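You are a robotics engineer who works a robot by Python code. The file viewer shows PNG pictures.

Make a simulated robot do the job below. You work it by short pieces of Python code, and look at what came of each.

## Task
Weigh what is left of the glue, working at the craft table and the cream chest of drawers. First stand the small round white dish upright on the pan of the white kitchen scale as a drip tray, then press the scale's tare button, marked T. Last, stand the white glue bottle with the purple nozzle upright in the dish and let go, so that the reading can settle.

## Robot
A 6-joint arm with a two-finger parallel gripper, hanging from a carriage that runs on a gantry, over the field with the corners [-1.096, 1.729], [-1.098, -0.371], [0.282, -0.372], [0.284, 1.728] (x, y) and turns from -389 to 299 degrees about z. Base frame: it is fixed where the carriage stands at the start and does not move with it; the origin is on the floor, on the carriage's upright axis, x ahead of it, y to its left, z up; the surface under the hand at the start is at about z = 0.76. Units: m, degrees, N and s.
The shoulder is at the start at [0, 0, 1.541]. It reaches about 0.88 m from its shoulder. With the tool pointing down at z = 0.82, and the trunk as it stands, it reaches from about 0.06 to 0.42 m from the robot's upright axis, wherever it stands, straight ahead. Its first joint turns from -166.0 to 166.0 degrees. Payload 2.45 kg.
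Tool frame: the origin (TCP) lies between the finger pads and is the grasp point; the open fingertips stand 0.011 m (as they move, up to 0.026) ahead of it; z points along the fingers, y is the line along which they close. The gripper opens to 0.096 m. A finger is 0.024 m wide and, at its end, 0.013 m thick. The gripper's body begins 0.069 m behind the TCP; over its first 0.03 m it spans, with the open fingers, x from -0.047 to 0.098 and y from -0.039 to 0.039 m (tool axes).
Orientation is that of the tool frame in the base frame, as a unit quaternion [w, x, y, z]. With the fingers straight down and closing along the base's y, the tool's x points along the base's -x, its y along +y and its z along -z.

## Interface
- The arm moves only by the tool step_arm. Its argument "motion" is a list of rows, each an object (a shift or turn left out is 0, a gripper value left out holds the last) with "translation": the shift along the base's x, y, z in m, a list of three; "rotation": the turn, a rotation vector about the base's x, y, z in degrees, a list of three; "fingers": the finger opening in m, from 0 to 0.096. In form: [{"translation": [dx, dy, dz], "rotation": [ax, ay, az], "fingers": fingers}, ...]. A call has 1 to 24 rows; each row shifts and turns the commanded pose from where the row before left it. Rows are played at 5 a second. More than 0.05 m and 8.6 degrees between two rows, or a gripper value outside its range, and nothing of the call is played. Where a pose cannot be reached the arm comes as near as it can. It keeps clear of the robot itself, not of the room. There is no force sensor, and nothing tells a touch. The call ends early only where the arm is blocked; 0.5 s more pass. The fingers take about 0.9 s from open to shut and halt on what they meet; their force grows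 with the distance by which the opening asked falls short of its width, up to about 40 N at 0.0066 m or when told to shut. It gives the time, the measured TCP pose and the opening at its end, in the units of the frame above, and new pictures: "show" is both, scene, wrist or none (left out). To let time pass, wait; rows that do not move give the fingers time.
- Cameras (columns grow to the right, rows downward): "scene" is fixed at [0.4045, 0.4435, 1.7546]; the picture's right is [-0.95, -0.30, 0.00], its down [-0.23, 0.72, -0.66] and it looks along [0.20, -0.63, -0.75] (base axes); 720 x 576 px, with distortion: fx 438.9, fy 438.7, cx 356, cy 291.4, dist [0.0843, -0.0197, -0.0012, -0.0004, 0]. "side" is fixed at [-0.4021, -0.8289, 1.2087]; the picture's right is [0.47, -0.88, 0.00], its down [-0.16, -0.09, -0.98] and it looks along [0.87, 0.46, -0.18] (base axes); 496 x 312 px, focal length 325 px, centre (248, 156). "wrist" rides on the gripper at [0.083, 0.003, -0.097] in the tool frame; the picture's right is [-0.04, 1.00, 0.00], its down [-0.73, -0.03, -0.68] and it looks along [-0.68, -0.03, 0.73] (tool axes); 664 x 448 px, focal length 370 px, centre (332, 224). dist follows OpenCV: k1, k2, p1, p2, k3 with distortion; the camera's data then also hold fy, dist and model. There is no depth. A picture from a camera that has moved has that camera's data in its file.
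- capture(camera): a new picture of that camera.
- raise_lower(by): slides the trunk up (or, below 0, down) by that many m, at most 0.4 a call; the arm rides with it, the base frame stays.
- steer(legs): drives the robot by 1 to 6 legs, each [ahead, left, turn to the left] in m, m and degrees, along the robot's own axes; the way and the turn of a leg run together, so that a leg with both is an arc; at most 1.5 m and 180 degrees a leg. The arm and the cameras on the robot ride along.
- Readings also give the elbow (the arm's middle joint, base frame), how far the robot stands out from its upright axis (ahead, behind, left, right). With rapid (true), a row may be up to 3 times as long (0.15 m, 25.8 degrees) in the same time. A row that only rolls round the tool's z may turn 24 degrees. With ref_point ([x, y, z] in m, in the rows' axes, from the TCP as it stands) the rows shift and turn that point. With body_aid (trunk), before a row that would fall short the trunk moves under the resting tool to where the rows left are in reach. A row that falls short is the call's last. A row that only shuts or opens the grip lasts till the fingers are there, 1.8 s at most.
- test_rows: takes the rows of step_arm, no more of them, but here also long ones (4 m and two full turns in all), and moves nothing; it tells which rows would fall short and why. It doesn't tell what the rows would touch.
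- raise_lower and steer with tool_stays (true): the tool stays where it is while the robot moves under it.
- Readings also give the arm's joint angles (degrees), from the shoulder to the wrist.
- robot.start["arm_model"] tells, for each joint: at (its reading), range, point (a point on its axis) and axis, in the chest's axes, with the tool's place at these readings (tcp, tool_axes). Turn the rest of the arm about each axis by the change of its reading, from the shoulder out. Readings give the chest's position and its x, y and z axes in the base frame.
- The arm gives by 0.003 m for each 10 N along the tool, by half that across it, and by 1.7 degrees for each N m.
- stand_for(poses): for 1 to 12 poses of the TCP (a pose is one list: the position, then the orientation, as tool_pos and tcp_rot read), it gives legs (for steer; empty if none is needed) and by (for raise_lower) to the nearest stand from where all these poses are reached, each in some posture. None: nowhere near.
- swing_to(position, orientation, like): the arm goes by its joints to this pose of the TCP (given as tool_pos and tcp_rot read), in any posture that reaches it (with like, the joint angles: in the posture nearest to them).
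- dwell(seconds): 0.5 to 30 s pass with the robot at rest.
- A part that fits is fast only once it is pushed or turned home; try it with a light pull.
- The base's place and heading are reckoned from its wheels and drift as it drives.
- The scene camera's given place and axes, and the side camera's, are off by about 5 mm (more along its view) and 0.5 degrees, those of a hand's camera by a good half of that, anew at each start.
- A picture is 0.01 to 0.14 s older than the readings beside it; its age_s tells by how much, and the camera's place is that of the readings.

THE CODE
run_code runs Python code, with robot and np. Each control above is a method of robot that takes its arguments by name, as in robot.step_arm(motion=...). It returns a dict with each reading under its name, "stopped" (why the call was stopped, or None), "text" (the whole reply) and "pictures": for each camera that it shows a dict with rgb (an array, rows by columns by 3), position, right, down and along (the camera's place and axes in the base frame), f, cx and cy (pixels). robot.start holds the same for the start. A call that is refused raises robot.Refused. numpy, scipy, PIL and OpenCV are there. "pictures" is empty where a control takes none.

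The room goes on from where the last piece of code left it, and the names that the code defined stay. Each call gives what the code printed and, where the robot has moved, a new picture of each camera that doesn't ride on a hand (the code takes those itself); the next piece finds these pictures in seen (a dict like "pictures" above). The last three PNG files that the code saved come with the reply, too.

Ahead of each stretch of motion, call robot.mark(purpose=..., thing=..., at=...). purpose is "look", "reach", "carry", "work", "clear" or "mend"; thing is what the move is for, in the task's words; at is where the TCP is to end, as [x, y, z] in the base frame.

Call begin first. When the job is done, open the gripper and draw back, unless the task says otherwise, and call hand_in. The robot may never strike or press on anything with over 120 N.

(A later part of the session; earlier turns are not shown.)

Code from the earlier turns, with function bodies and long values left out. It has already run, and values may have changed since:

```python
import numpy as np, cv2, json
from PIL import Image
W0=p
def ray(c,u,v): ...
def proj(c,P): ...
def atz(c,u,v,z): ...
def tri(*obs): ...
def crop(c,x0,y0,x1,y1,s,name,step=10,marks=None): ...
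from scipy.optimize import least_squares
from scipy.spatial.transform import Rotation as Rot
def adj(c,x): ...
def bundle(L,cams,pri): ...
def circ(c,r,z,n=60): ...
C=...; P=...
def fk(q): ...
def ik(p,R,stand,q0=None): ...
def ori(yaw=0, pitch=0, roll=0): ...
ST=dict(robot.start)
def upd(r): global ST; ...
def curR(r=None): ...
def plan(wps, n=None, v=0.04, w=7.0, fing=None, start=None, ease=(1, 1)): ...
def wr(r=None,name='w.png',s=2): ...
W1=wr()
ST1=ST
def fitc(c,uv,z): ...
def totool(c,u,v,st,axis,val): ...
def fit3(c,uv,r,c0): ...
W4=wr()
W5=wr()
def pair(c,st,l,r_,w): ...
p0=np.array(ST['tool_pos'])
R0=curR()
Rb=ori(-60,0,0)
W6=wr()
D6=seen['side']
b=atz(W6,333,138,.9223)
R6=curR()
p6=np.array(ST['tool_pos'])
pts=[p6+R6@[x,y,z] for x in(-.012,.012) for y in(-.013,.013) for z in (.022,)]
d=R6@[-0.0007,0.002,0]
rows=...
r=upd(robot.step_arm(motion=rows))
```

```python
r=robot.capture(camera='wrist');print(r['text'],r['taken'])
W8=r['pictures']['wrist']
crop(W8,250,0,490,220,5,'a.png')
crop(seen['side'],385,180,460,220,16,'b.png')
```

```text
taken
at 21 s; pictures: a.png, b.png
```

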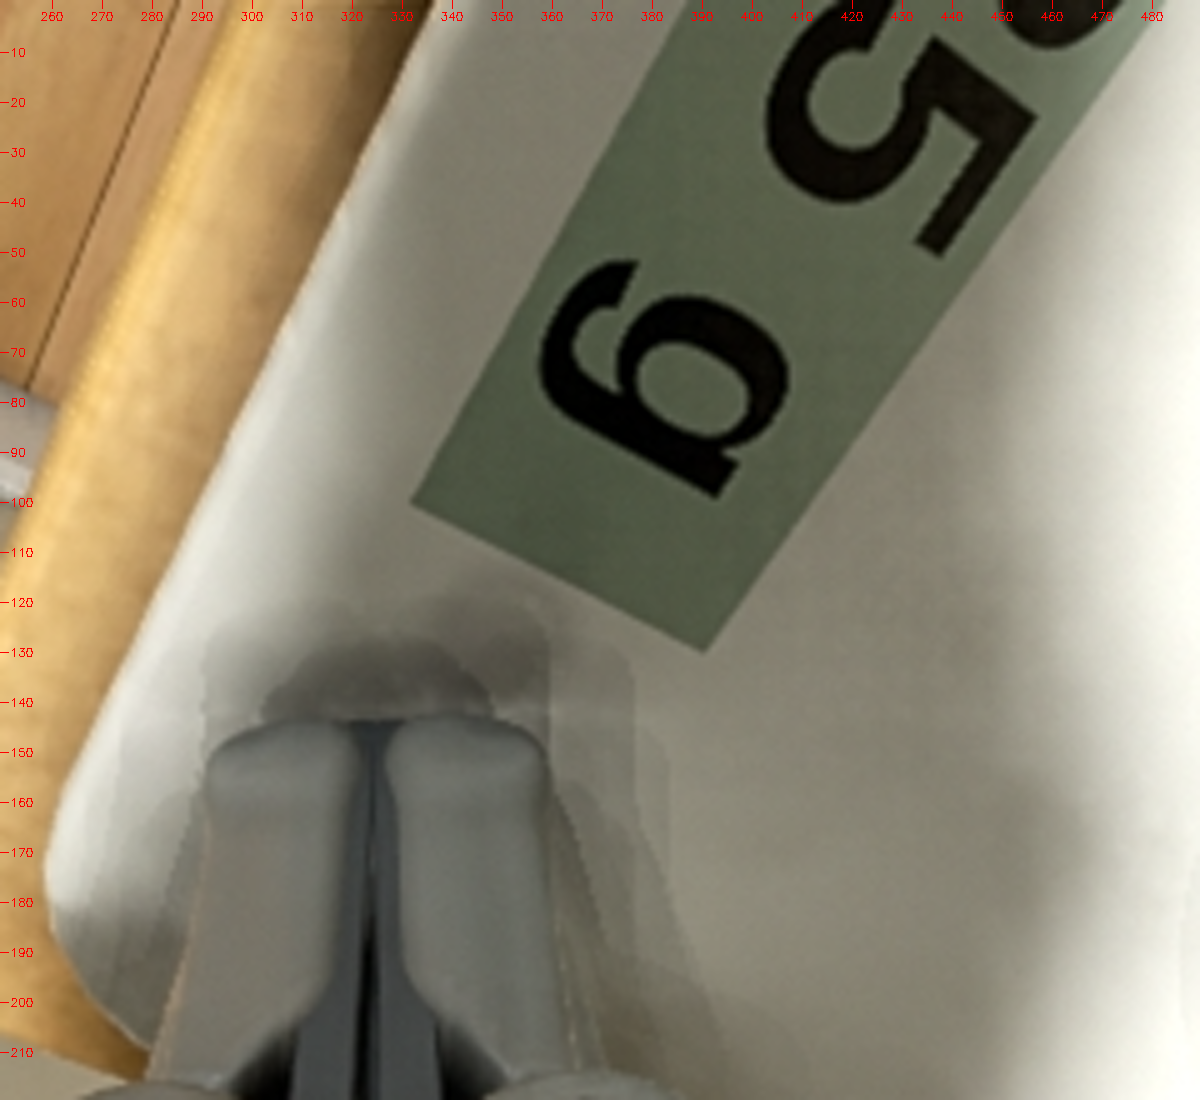

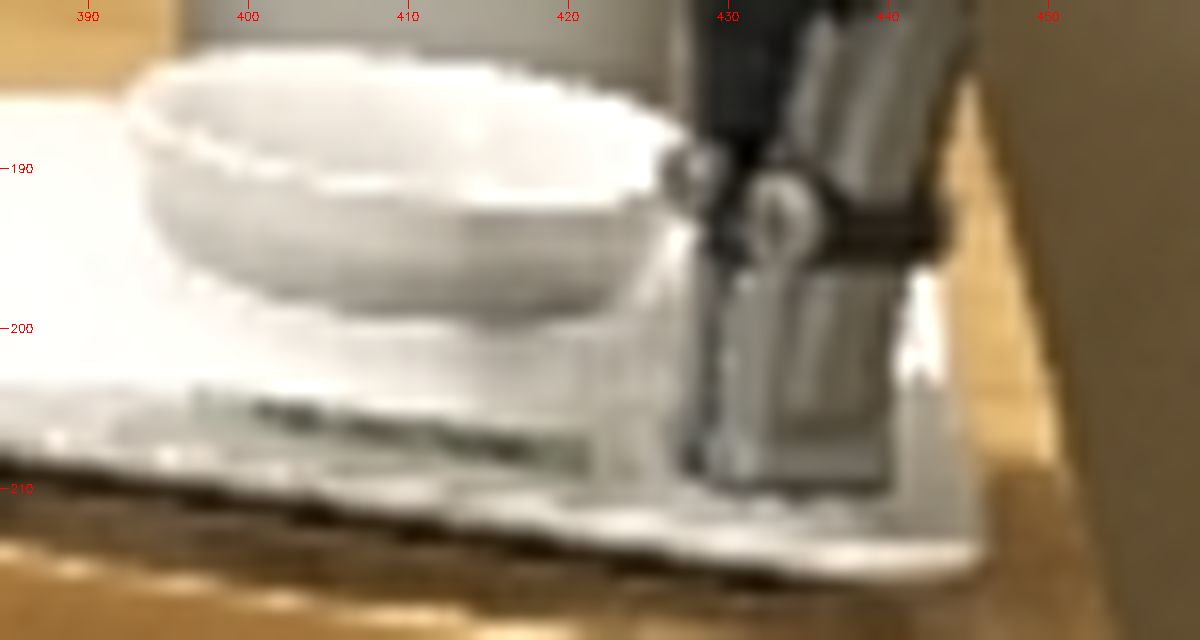

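```python
r=upd(robot.step_arm(motion=[{'translation':[0,0,-0.0025]},{},{}]))
W9=wr()
```

```text
{'stopped': None, 'time_s': 21.4, 'tool_pos': [0.5203, -0.8794, 0.9425], 'tcp_rot': [0.001, 0.499, 0.866, 0.002], 'gripper_width': 0.0002, 'joint angles': [62.9, 47.6, 0.0, 44.7, 0.3, -92.3, -3.0], 'robot x, y, heading': [0.2496, -0.352, -0.3], 'chest position': [0.2487, -0.3513, 1.4015]}
at 21 s; pictures: scene, side, w.png
```

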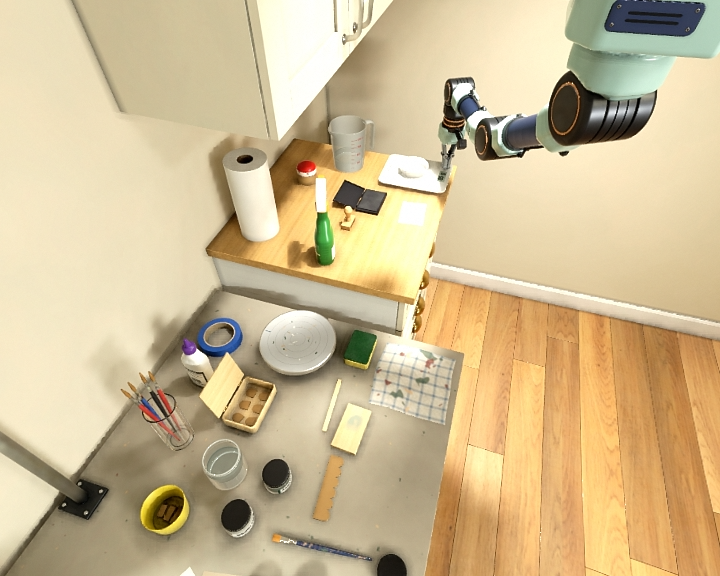

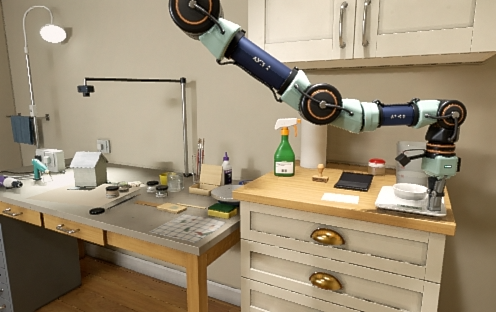

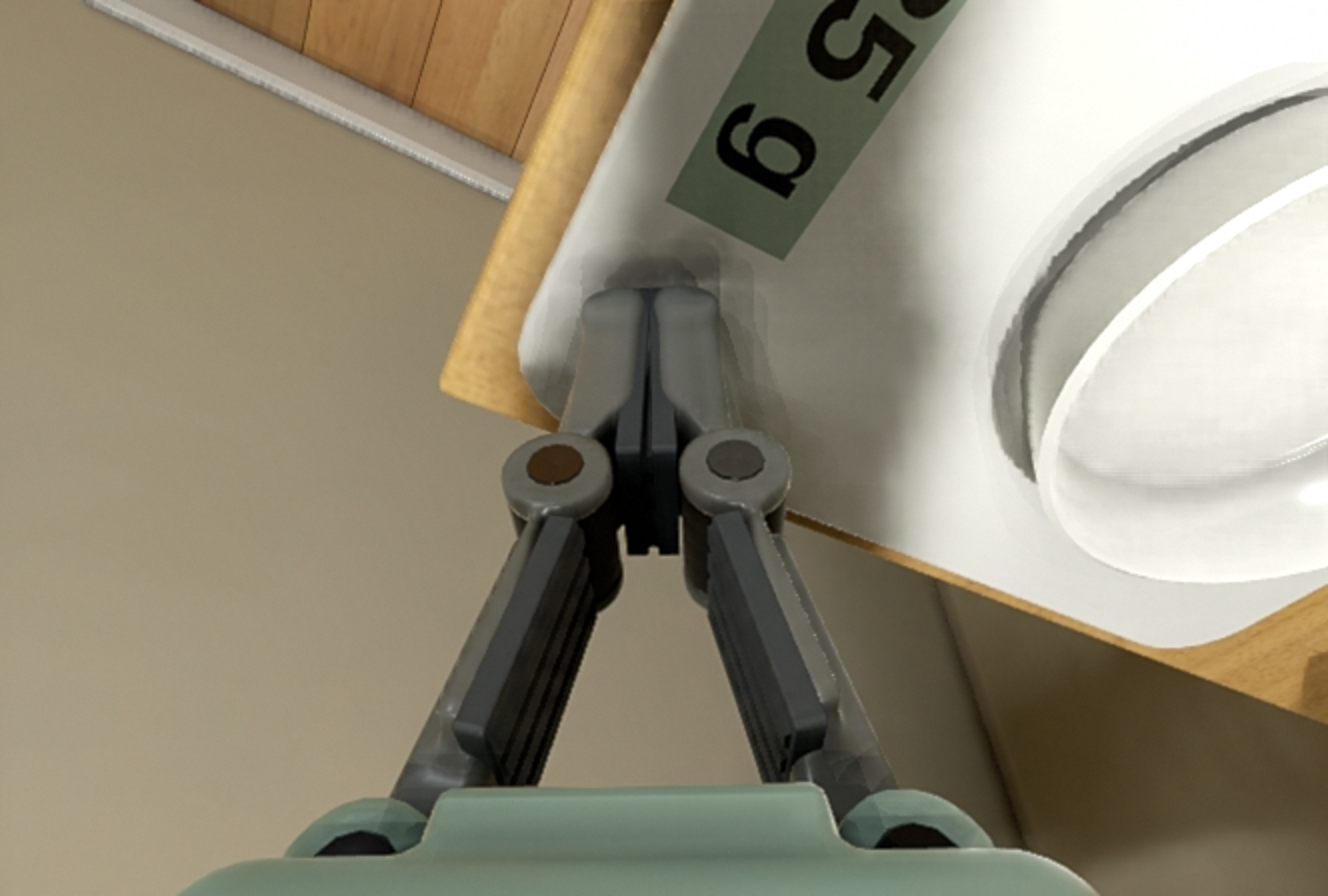

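```python
robot.mark(purpose='clear',thing='tare button marked T',at=[0.505,-0.805,1.005])
rows,_,_=plan([([0.5195,-0.876,0.968],Rb),([0.508,-0.805,1.008],ori(-60,6,0))],n=6,fing=(0.0,0.075,0.35,1.0))
t=robot.test_rows(motion=rows)['text'];print(len(rows),t)
r=upd(robot.step_arm(motion=rows))
W10=wr();ST10=ST
```

```text
6 every row is in reach
{'stopped': None, 'time_s': 23.2, 'tool_pos': [0.5075, -0.8035, 1.0045], 'tcp_rot': [0.044, 0.499, 0.865, -0.028], 'gripper_width': 0.0745, 'joint angles': [60.2, 30.5, 0.0, 87.5, -0.2, -112.1, -0.4], 'robot x, y, heading': [0.2496, -0.352, -0.3], 'chest position': [0.2486, -0.3513, 1.4014]}
at 23 s; pictures: scene, side, w.png
```

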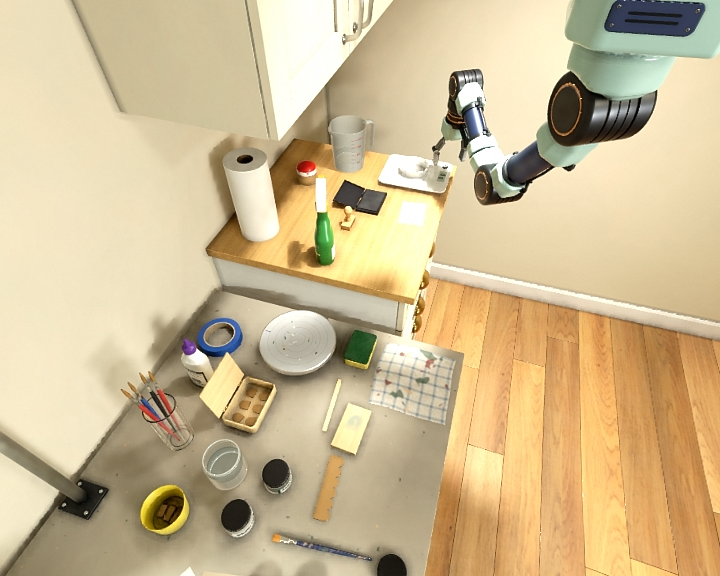

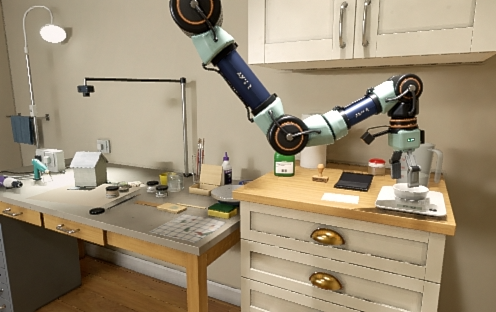

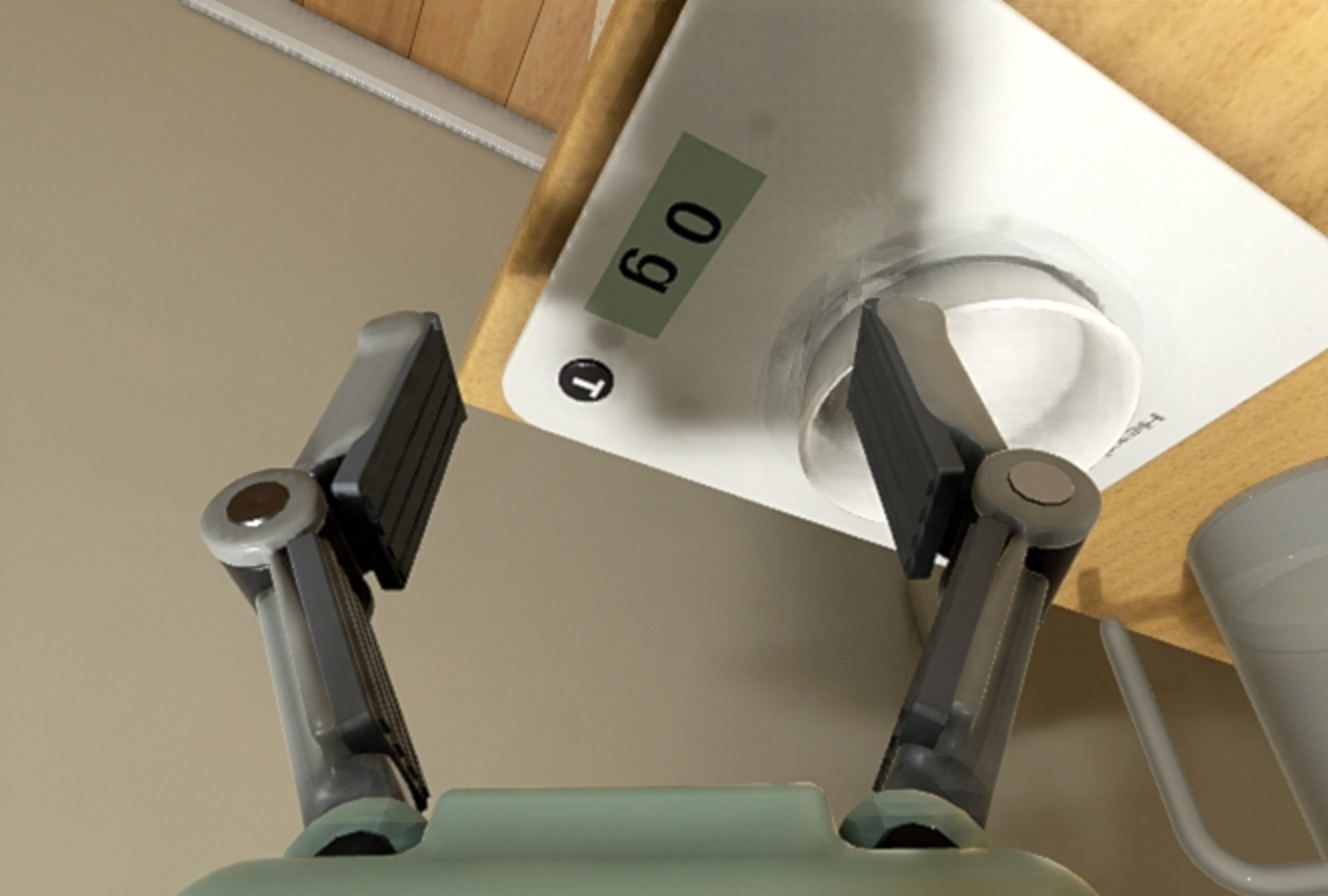

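```python
g=P['noz'][:2]
def ell(c,a,b,phi,z,n=40):
    t=np.linspace(0,2*np.pi,n,endpoint=False);f=np.radians(phi)
    x=a*np.cos(t);y=b*np.sin(t)
    return np.stack([c[0]+x*np.cos(f)-y*np.sin(f),c[1]+x*np.sin(f)+y*np.cos(f),np.full(n,z)],1)
def support(c,u,v):
    o,d=ray(c,u,v);h=d[:2]/np.linalg.norm(d[:2]);n=np.array([-h[1],h[0]]);s=(o[:2]-g)@n
    t=((g-o[:2])@h)/np.linalg.norm(d[:2])
    return round(float(np.degrees(np.arctan2(n[1],n[0]))),1),round(float(s),4),round(float(o[2]+t*d[2]),3)
for u,v in[(231.4,169),(231.3,175),(231.2,182),(221.3,184),(228.6,158),(222.6,158),(228.3,161),(229.5,165),(231,167),(225.6,156.3),(225.6,160)]: print('D',support(C['D'],u,v))
for u,v in[(363.5,290),(364.5,300),(366,309),(371,318),(391,290),(391.3,297),(390,305),(388,316),(371,326),(390,326)]: print('W',support(C['W'],u,v))
for u,v in[(180.5,359),(184,368),(188.5,377),(208,359),(212.5,370),(204,353),(196,348)]: print('S',support(C['S'],u,v))
pts=np.r_[ell(g,.033,.021,-10,.865),ell(g,.033,.021,-10,.762),circ(g,.015,.9,20),circ(g,.015,.915,20)]
crop(seen['scene'],165,325,235,400,14,'a.png',marks=proj(C['S'],pts))
crop(W0,345,260,415,360,10,'b.png',marks=proj(C['W'],pts))
crop(seen['side'],210,145,245,195,20,'c.png',marks=proj(C['D'],pts))
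```

```text
D (120.8, -0.0283, 0.85)
D (120.8, -0.0274, 0.819)
D (120.9, -0.0265, 0.782)
D (122.7, 0.0234, 0.773)
D (121.3, -0.015, 0.906)
D (122.3, 0.0147, 0.906)
D (121.3, -0.0133, 0.89)
D (121.1, -0.019, 0.87)
D (120.9, -0.0264, 0.86)
D (121.8, -0.0003, 0.914)
D (121.8, 0.0, 0.896)
W (94.0, -0.0225, 0.834)
W (94.0, -0.0221, 0.854)
W (94.2, -0.0208, 0.871)
W (94.9, -0.0141, 0.888)
W (99.1, 0.0231, 0.839)
W (99.0, 0.0219, 0.853)
W (98.6, 0.0181, 0.868)
W (97.9, 0.0127, 0.887)
W (94.8, -0.0152, 0.903)
W (98.1, 0.0138, 0.905)
S (53.6, 0.0266, 0.88)
S (53.8, 0.0292, 0.843)
S (53.8, 0.03, 0.803)
S (49.2, -0.0264, 0.834)
S (49.2, -0.0254, 0.784)
S (49.4, -0.0239, 0.862)
S (50.3, -0.0129, 0.891)
at 23 s; pictures: a.png, b.png, c.png
```

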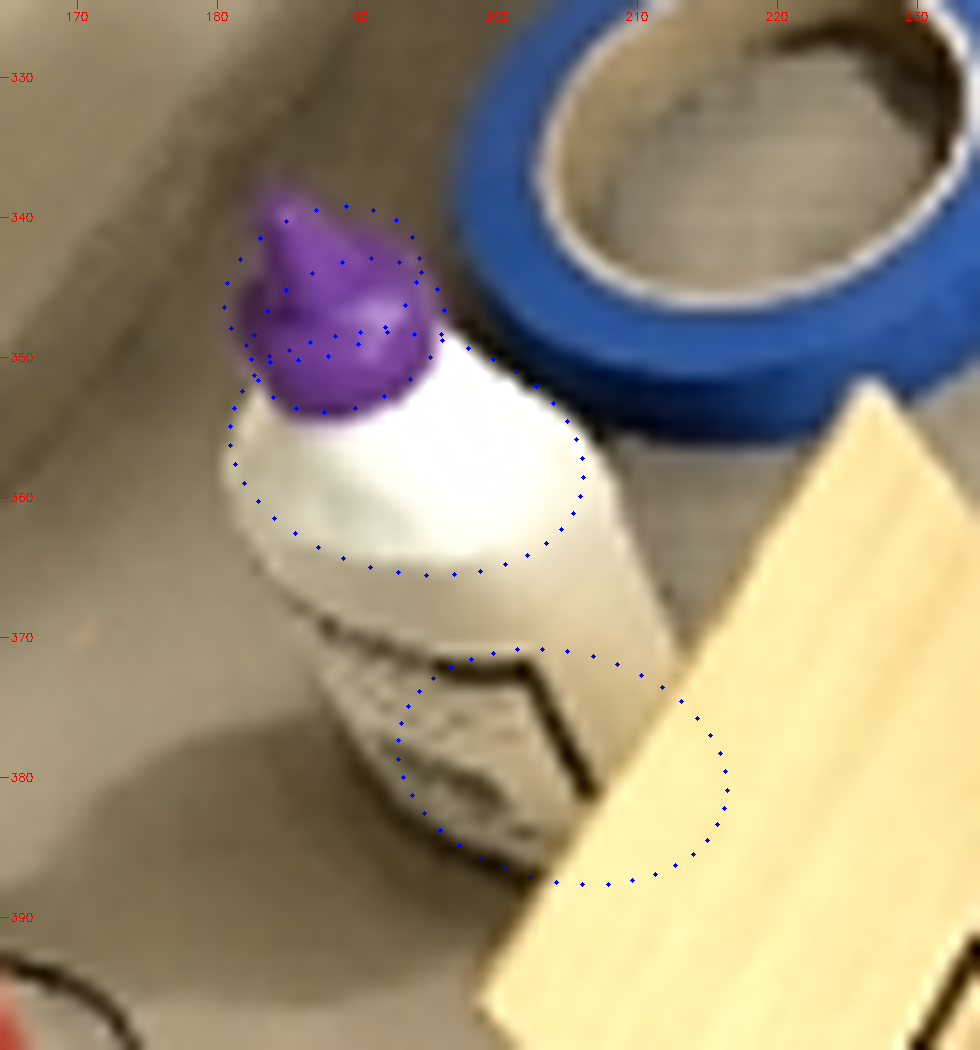

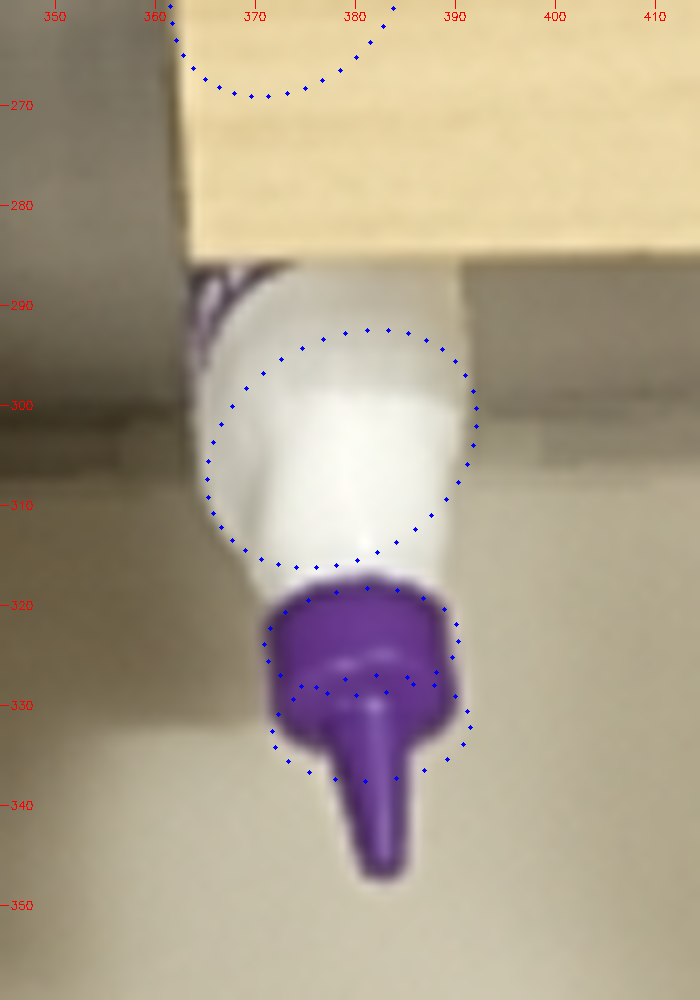

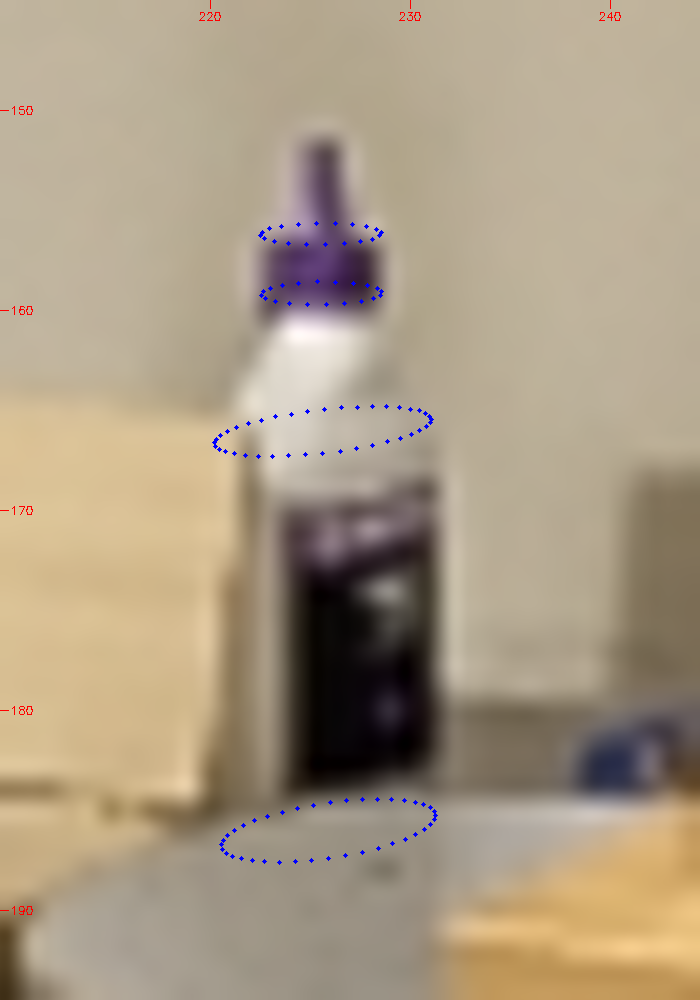

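```python
stand=(0.277,-0.02,-0.3,1.4014)
print('grasp',ik([0.9405,0.008,0.865],ori(-5,35),stand))
pstart=np.array(ST['tool_pos'])+[0.0274,0.332,0]
wps=[([0.575,-0.36,1.02],ori(-50,17)),([0.675,-0.19,1.025],ori(-25,28)),([0.80,-0.02,1.0],ori(-8,34)),([0.875,0.014,0.96],ori(-5,35))]
rows,PP,RR=plan(wps,start=(pstart,curR()))
q=None
for p,R in list(zip(PP,RR.as_matrix()))[::2]:
    o=ik(p,R,stand,q);q=o[0];print(p.round(3),o[0].tolist(),o[1:], 'to spray',np.linalg.norm(p[:2]-[.755,-.37]).round(3))
print(len(rows))
```

```text
grasp (array([ -4.5,  38.6,   0. ,  39. ,  -7.7, -43.2,  13.1]), 0.0, array([ 0.526, -0.002,  1.147]), array([0.814, 0.019, 1.046]))
[ 0.535 -0.472  1.004] [59.9, 30.5, 0.0, 87.4, -0.3, -111.9, -0.3] (0.0, array([ 0.382, -0.203,  1.115]), array([ 0.524, -0.451,  1.225])) to spray 0.242
[ 0.546 -0.435  1.011] [56.8, 25.0, 0.0, 97.7, 0.1, -113.2, -0.2] (0.0, array([ 0.376, -0.173,  1.096]), array([ 0.526, -0.405,  1.229])) to spray 0.219
[ 0.57  -0.371  1.019] [49.7, 16.5, 0.0, 111.9, -0.2, -112.5, 0.9] (0.0, array([ 0.364, -0.124,  1.072]), array([ 0.532, -0.323,  1.232])) to spray 0.185
[ 0.601 -0.309  1.022] [41.5, 10.8, 0.0, 119.7, 0.2, -110.3, 1.0] (0.0, array([ 0.353, -0.088,  1.061]), array([ 0.543, -0.258,  1.23 ])) to spray 0.166
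[ 0.637 -0.248  1.024] [32.0, 7.4, 0.0, 123.5, -0.1, -106.7, 1.5] (0.0, array([ 0.346, -0.064,  1.055]), array([ 0.56 , -0.2  ,  1.226])) to spray 0.169
[ 0.675 -0.19   1.025] [22.2, 5.9, 0.0, 124.1, -1.2, -102.0, 1.9] (0.0, array([ 0.344, -0.048,  1.053]), array([ 0.581, -0.146,  1.221])) to spray 0.197
[ 0.713 -0.128  1.022] [12.0, 6.7, 0.0, 121.5, -3.4, -98.4, 5.8] (0.0, array([ 0.353, -0.037,  1.054]), array([ 0.608, -0.092,  1.214])) to spray 0.245
[ 0.753 -0.068  1.013] [2.9, 9.1, 0.0, 115.7, -5.4, -93.2, 8.8] (0.0, array([ 0.369, -0.025,  1.058]), array([ 0.639, -0.04 ,  1.201])) to spray 0.302
[ 0.798 -0.022  1.001] [-2.6, 13.3, 0.0, 106.5, -5.9, -86.3, 9.2] (0.0, array([ 0.394, -0.015,  1.065]), array([ 0.675, -0.004,  1.184])) to spray 0.351
[0.851 0.006 0.975] [-5.3, 19.7, 0.0, 91.6, -6.3, -77.1, 10.4] (0.0, array([ 0.43 , -0.007,  1.08 ]), array([0.725, 0.019, 1.157])) to spray 0.388
[0.875 0.014 0.96 ] [-5.8, 23.0, 0.0, 83.6, -6.3, -72.1, 10.5] (0.0, array([ 0.448, -0.004,  1.09 ]), array([0.748, 0.025, 1.141])) to spray 0.402
20
at 23 s; pictures: none, as the robot has not moved
```

```python
robot.mark(purpose='reach',thing='white glue bottle with the purple nozzle',at=[0.9405,0.008,0.865])
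r=upd(robot.steer(legs=[[0.026,0.335,0]]))
assert r['stopped'] is None
rows,PP,RR=plan(wps)
t=robot.test_rows(motion=rows)['text'];print(len(rows),t)
assert 'every row' in t
r=upd(robot.step_arm(motion=rows))
W11=wr();ST11=ST
```

```text
{'stopped': None, 'time_s': 25.5, 'tool_pos': [0.534, -0.4657, 1.0039], 'tcp_rot': [0.043, 0.496, 0.867, -0.028], 'gripper_width': 0.0745, 'joint angles': [60.2, 30.5, 0.0, 87.5, -0.2, -112.1, -0.4], 'robot x, y, heading': [0.2771, -0.0147, 0.5], 'chest position': [0.2748, -0.0154, 1.4015]}
20 every row is in reach
{'stopped': None, 'time_s': 30.0, 'tool_pos': [0.877, 0.0164, 0.9613], 'tcp_rot': [0.299, 0.043, 0.953, -0.013], 'gripper_width': 0.0745, 'joint angles': [-4.6, 23.6, 0.0, 83.0, -5.8, -72.2, 10.1], 'robot x, y, heading': [0.2765, -0.014, 0.2], 'chest position': [0.2753, -0.0145, 1.4001]}
at 30 s; pictures: scene, side, w.png
```

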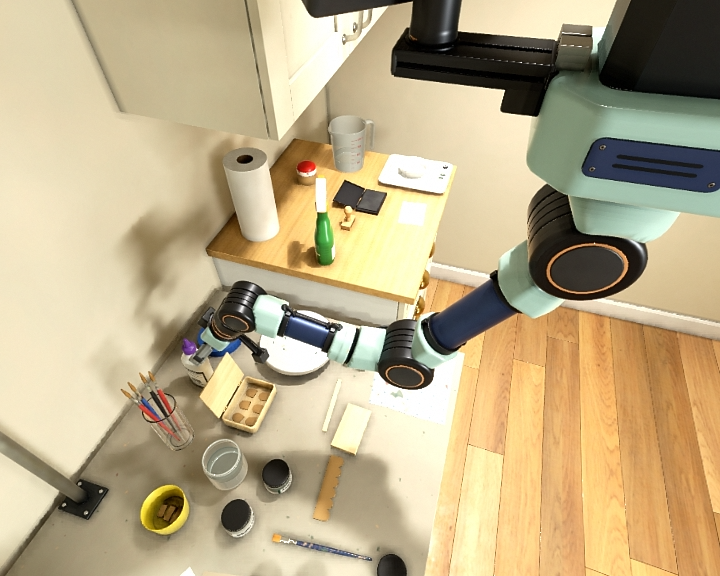

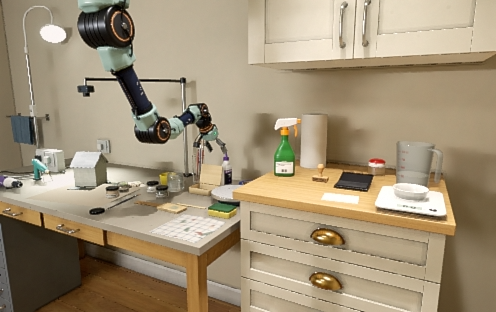

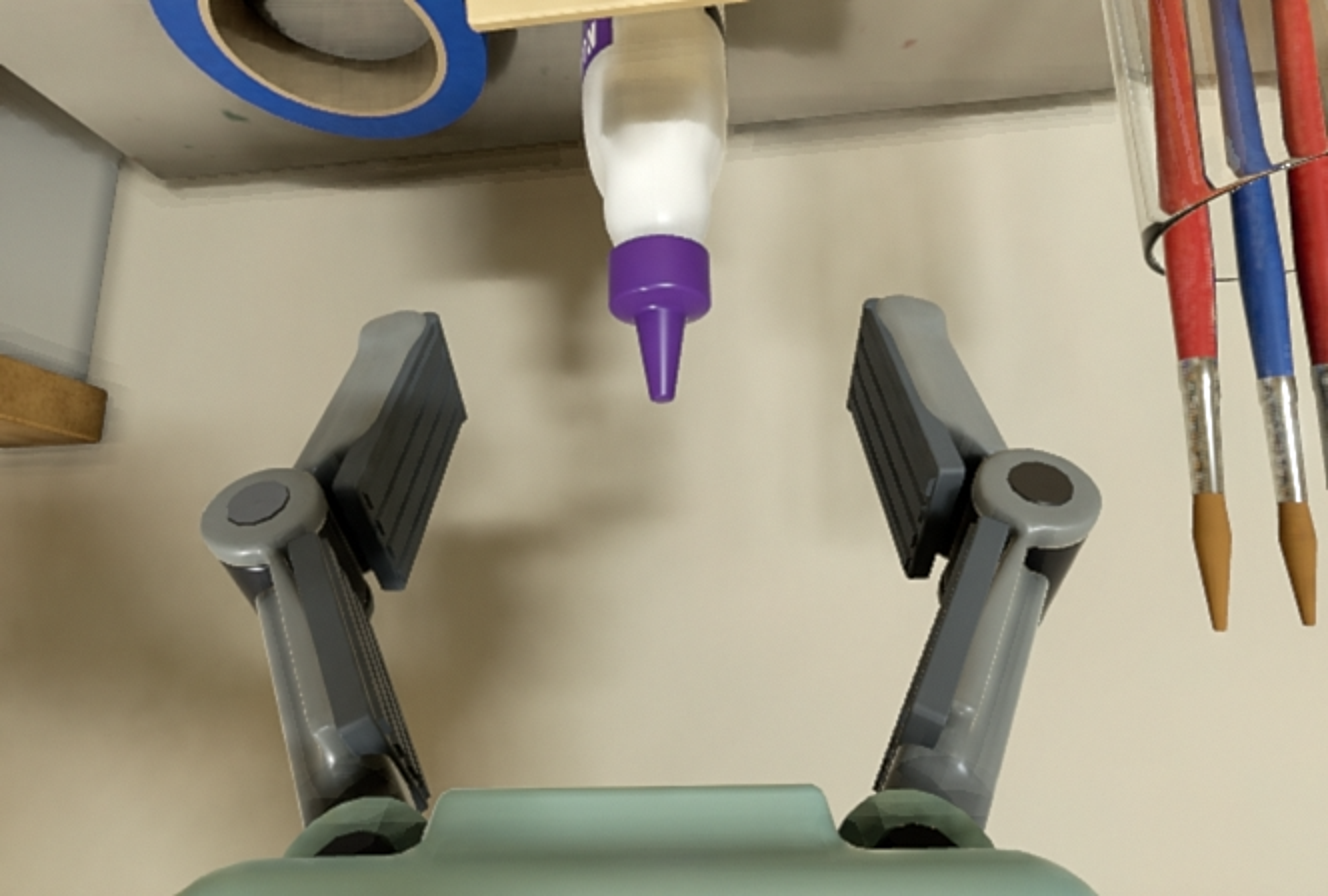

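```python
crop(W11,220,0,400,210,6,'a.png')
print(tri((W11,331,200.5),(W0,383.3,347)),tri((W11,331,200.5),(C['S'],184.5,338.5),(C['D'],225.6,151.5),(C['W'],383.3,347)))
print(atz(W11,331,200.5,.9386),atz(W11,234,16,.8833),P['lid1'])
print(tri((W11,234,16),(C['S'],226.5,351.5),(C['D'],222,165.5)))
for u,v in[(291,20),(291,50),(295,78),(302,100),(363,15),(364,50),(362,75),(356,100),(304.5,135),(355,135)]: print('W',support(W11,u,v))
```

```text
(array([0.9504, 0.0075, 0.9373]), [0.0003, 0.0003]) (array([0.9464, 0.008 , 0.9386]), [0.0001, 0.0002, 0.0003, 0.0003])
[0.94654246 0.0081359  0.9386    ] [ 0.87096433 -0.01935126  0.8833    ] [ 0.87059293 -0.0188757   0.88367688]
(array([ 0.8699, -0.0184,  0.8846]), [0.0005, 0.0006, 0.0004])
W (77.0, -0.0215, 0.825)
W (77.0, -0.0216, 0.846)
W (77.7, -0.0193, 0.864)
W (78.9, -0.0153, 0.878)
W (90.0, 0.0225, 0.823)
W (89.9, 0.0221, 0.847)
W (89.3, 0.0202, 0.864)
W (88.1, 0.0161, 0.879)
W (79.2, -0.0141, 0.9)
W (87.7, 0.0146, 0.901)
at 30 s; pictures: a.png
```

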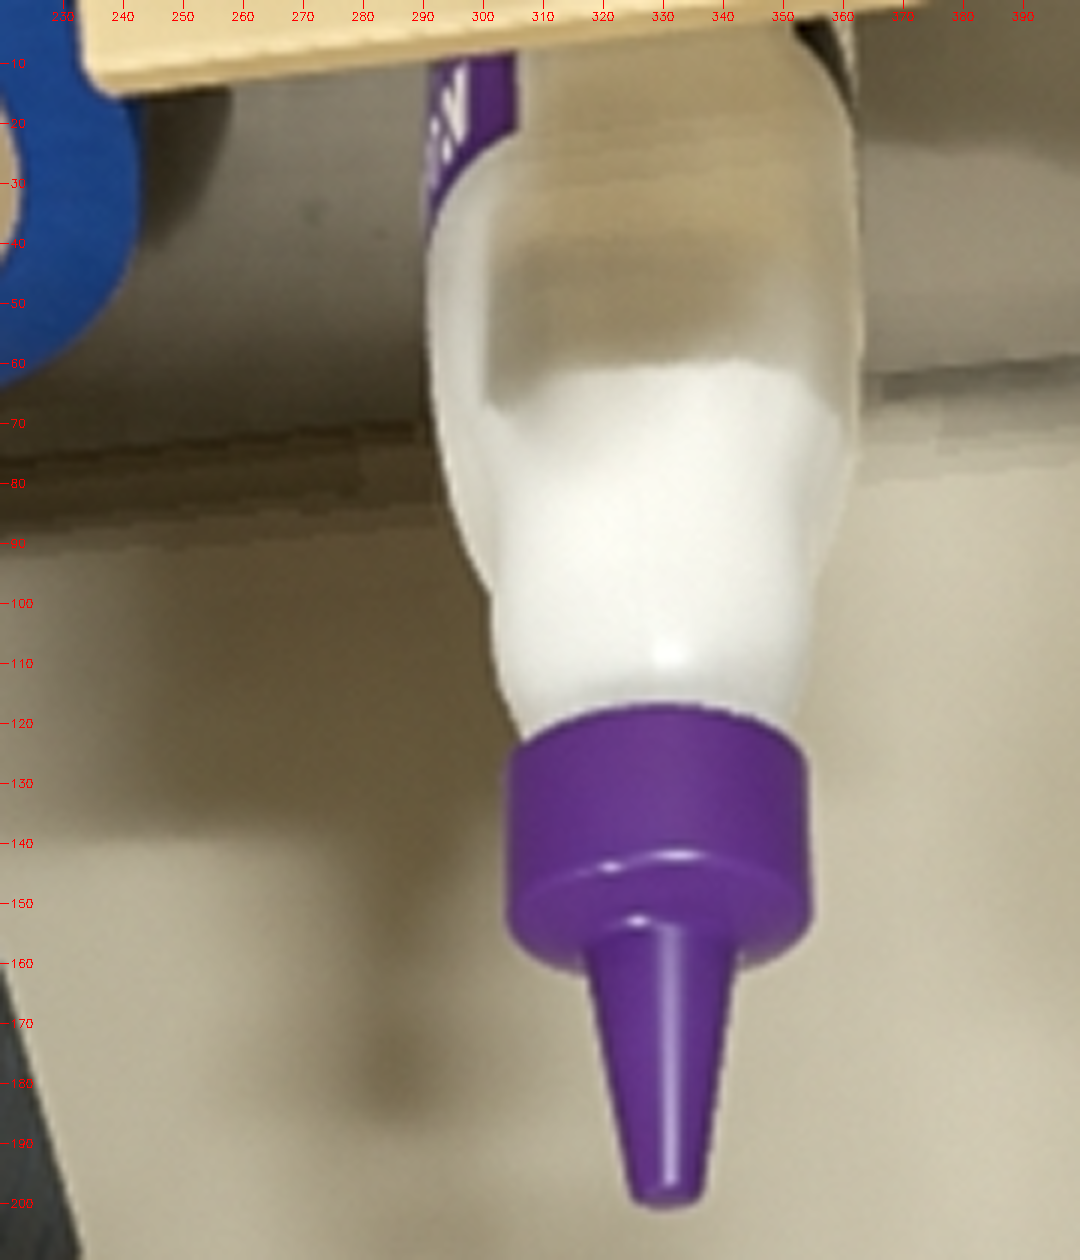

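```python
Rg=ori(-7,35);pg=np.array([0.9435,0.010,0.863])
rows,PP,RR=plan([(pg-0.05*Rg[:,2],Rg),(pg,Rg)],n=7,fing=(0.075,0.064,0.5,1.0))
rows+=[{'fingers':0.052},{'fingers':0.045},{'fingers':0.0395},{}]
t=robot.test_rows(motion=rows)['text'];print(len(rows),t)
assert 'every row' in t
r=upd(robot.step_arm(motion=rows))
W12=wr();ST12=ST
```

```text
11 every row is in reach
{'stopped': None, 'time_s': 33.6, 'tool_pos': [0.9416, 0.0075, 0.8624], 'tcp_rot': [0.301, 0.057, 0.952, -0.018], 'gripper_width': 0.0414, 'joint angles': [-3.7, 40.3, 0.0, 35.5, -9.3, -41.6, 15.8], 'robot x, y, heading': [0.2765, -0.014, 0.2], 'chest position': [0.2753, -0.0144, 1.4001]}
at 34 s; pictures: scene, side, w.png
```

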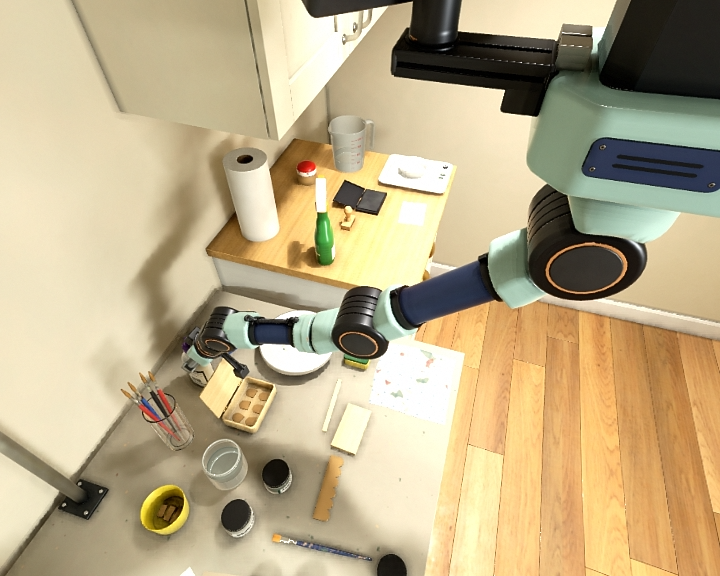

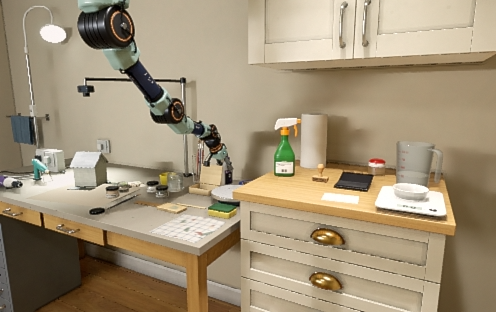

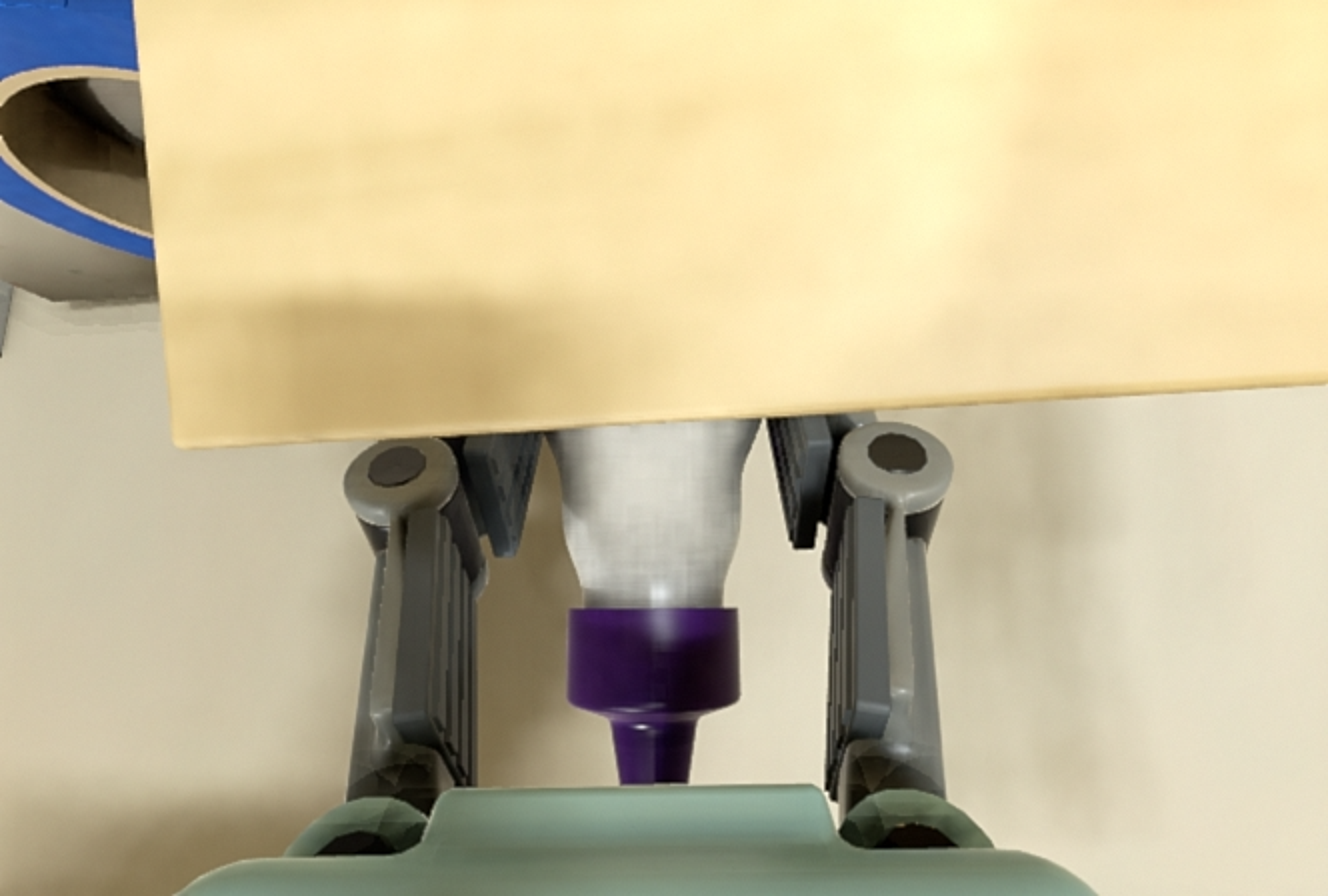

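```python
Rg2=curR();pg2=np.array(ST['tool_pos'])
def yawed(a): return Rot.from_euler('z',a,degrees=True).as_matrix()@Rg2
wps=[(pg2+[0,0,0.09],Rg2),([0.932,0.006,1.02],Rg2),([0.83,-0.04,1.068],yawed(-4)),([0.685,-0.20,1.072],yawed(-22)),([0.59,-0.395,1.072],yawed(-45))]
rows,PP,RR=plan(wps,v=0.038)
stand=(0.2753,-0.0144,0.2,1.4001);q=ST['joint angles']
for p,R in list(zip(PP,RR.as_matrix()))[::2]:
    o=ik(p,R,stand,q);q=o[0];print(p.round(3),o[0].tolist(),o[1:])
print(len(rows))
t=robot.test_rows(motion=rows[:24])['text'];print(t)
```

```text
[0.942 0.008 0.862] [-3.7, 39.8, 0.0, 36.5, -9.2, -42.0, 15.8] (0.0, array([0.529, 0.003, 1.151]), array([0.815, 0.023, 1.044]))
[0.942 0.008 0.898] [-3.7, 36.6, 0.0, 49.2, -7.9, -51.5, 13.8] (0.0, array([0.515, 0.002, 1.138]), array([0.815, 0.023, 1.079]))
[0.941 0.007 0.964] [-3.7, 35.4, 0.0, 63.8, -6.8, -64.7, 11.8] (0.0, array([0.51 , 0.002, 1.133]), array([0.815, 0.023, 1.145]))
[0.929 0.005 1.025] [-3.7, 34.9, 0.0, 76.3, -6.5, -76.6, 10.5] (0.0, array([5.07e-01, 1.00e-03, 1.13e+00]), array([0.803, 0.021, 1.206]))
[ 0.876 -0.016  1.057] [-2.1, 28.2, 0.0, 94.4, -6.6, -88.1, 9.7] (0.0, array([ 0.475, -0.006,  1.106]), array([0.75 , 0.005, 1.239]))
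[ 0.817 -0.049  1.069] [1.2, 21.0, 0.0, 108.9, -6.5, -95.3, 8.7] (0.0, array([ 0.436, -0.017,  1.083]), array([ 0.693, -0.022,  1.25 ]))
[ 0.769 -0.092  1.071] [6.1, 15.4, 0.0, 118.2, -6.9, -99.0, 8.6] (0.0, array([ 0.404, -0.028,  1.069]), array([ 0.648, -0.053,  1.252]))
[ 0.725 -0.144  1.072] [13.6, 11.1, 0.0, 124.8, -5.7, -101.2, 6.9] (0.0, array([ 0.377, -0.038,  1.06 ]), array([ 0.608, -0.093,  1.253]))
[ 0.686 -0.198  1.072] [22.4, 8.7, 0.0, 128.4, -3.8, -102.1, 4.5] (0.0, array([ 0.358, -0.048,  1.056]), array([ 0.575, -0.137,  1.253]))
[ 0.653 -0.253  1.072] [31.1, 8.1, 0.0, 129.1, -2.7, -102.2, 3.2] (0.0, array([ 0.349, -0.059,  1.055]), array([ 0.549, -0.179,  1.253]))
[ 0.623 -0.311  1.072] [39.9, 9.6, 0.0, 127.1, -1.6, -101.6, 2.0] (0.0, array([ 0.348, -0.075,  1.057]), array([ 0.529, -0.225,  1.253]))
[ 0.599 -0.37   1.072] [47.4, 12.7, 0.0, 122.6, -1.1, -100.2, 1.4] (0.0, array([ 0.352, -0.098,  1.063]), array([ 0.515, -0.274,  1.253]))
[ 0.59  -0.395  1.072] [50.1, 14.5, 0.0, 119.9, -1.1, -99.4, 1.4] (0.0, array([ 0.355, -0.109,  1.067]), array([ 0.511, -0.295,  1.253]))
24
every row is in reach
at 34 s; pictures: scene, side
```

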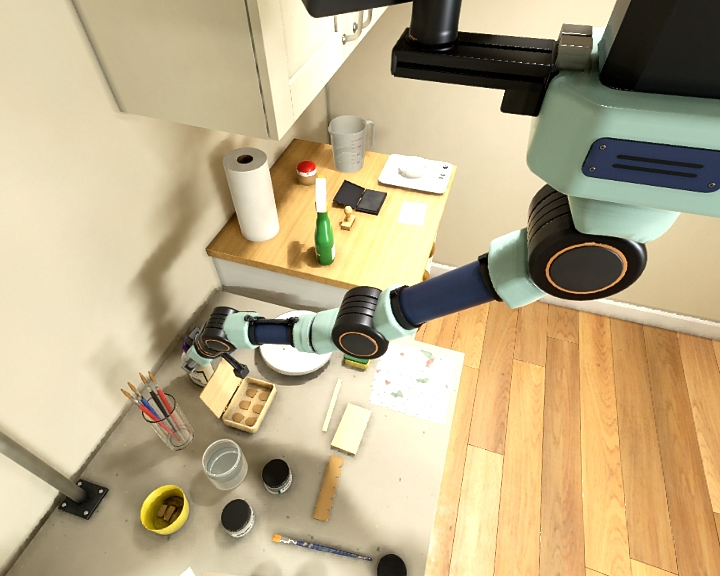

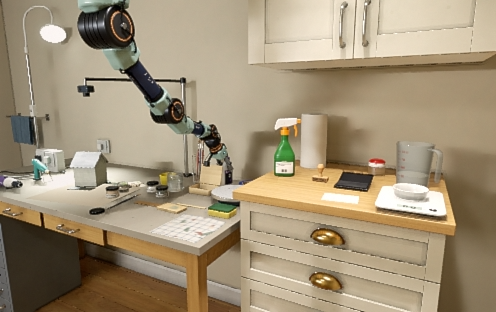

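```python
def capinfo(p):
    im=p['rgb'].astype(int)[270:390,270:390]
    m=(im[...,2]>im[...,1]+18)&(im[...,0]>im[...,1]+8)
    ys,xs=np.nonzero(m);w=m.sum(1);rr=np.nonzero(w>60)[0]
    return (round(float(xs.mean())+270,1),int(rr.min())+270,int(rr.max())+270,int(w.max()))
robot.mark(purpose='carry',thing='white glue bottle into the dish on the scale',at=[0.612,-0.816,1.026])
c0=capinfo(W12)
r=upd(robot.step_arm(motion=[{'translation':[0,0,0.01]},{'translation':[0,0,0.022]}],show='wrist'))
c1=capinfo(r['pictures']['wrist']);print(c0,c1)
if abs(c1[1]-c0[1])<=3 and r['gripper_width']>0.0405:
    rows,PP,RR=plan(wps,v=0.038)
    assert len(rows)<=24
    r=upd(robot.step_arm(motion=rows,show='wrist'))
    c2=capinfo(r['pictures']['wrist']);print(c2)
    if r['stopped'] is None and abs(c2[1]-c0[1])<=6:
        r=upd(robot.steer(legs=[[-0.002,-0.345,0]]))
W13=wr();ST13=ST;print(capinfo(W13))
```

```text
{'stopped': None, 'time_s': 34.6, 'tool_pos': [0.9409, 0.0074, 0.8943], 'tcp_rot': [0.3, 0.057, 0.952, -0.018], 'gripper_width': 0.0414, 'joint angles': [-3.7, 37.2, 0.0, 47.3, -8.1, -50.4, 14.1], 'robot x, y, heading': [0.2765, -0.014, 0.2], 'chest position': [0.2752, -0.0145, 1.4001]}
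(317.8, 305, 324, 78) (317.9, 305, 324, 74)
{'stopped': None, 'time_s': 39.8, 'tool_pos': [0.5908, -0.3954, 1.071], 'tcp_rot': [0.272, 0.417, 0.858, -0.13], 'gripper_width': 0.0414, 'joint angles': [50.2, 14.5, 0.0, 119.9, -0.9, -99.2, 1.5], 'robot x, y, heading': [0.2765, -0.014, 0.2], 'chest position': [0.2751, -0.0145, 1.4001]}
(320.1, 303, 356, 81)
{'stopped': None, 'time_s': 42.1, 'tool_pos': [0.5933, -0.7314, 1.0722], 'tcp_rot': [0.273, 0.413, 0.859, -0.128], 'gripper_width': 0.0414, 'joint angles': [50.2, 14.5, 0.0, 119.8, -0.9, -99.2, 1.5], 'robot x, y, heading': [0.2709, -0.3533, 0.5], 'chest position': [0.2765, -0.3533, 1.4018]}
(317.4, 303, 329, 80)
at 42 s; pictures: scene, side, w.png
```

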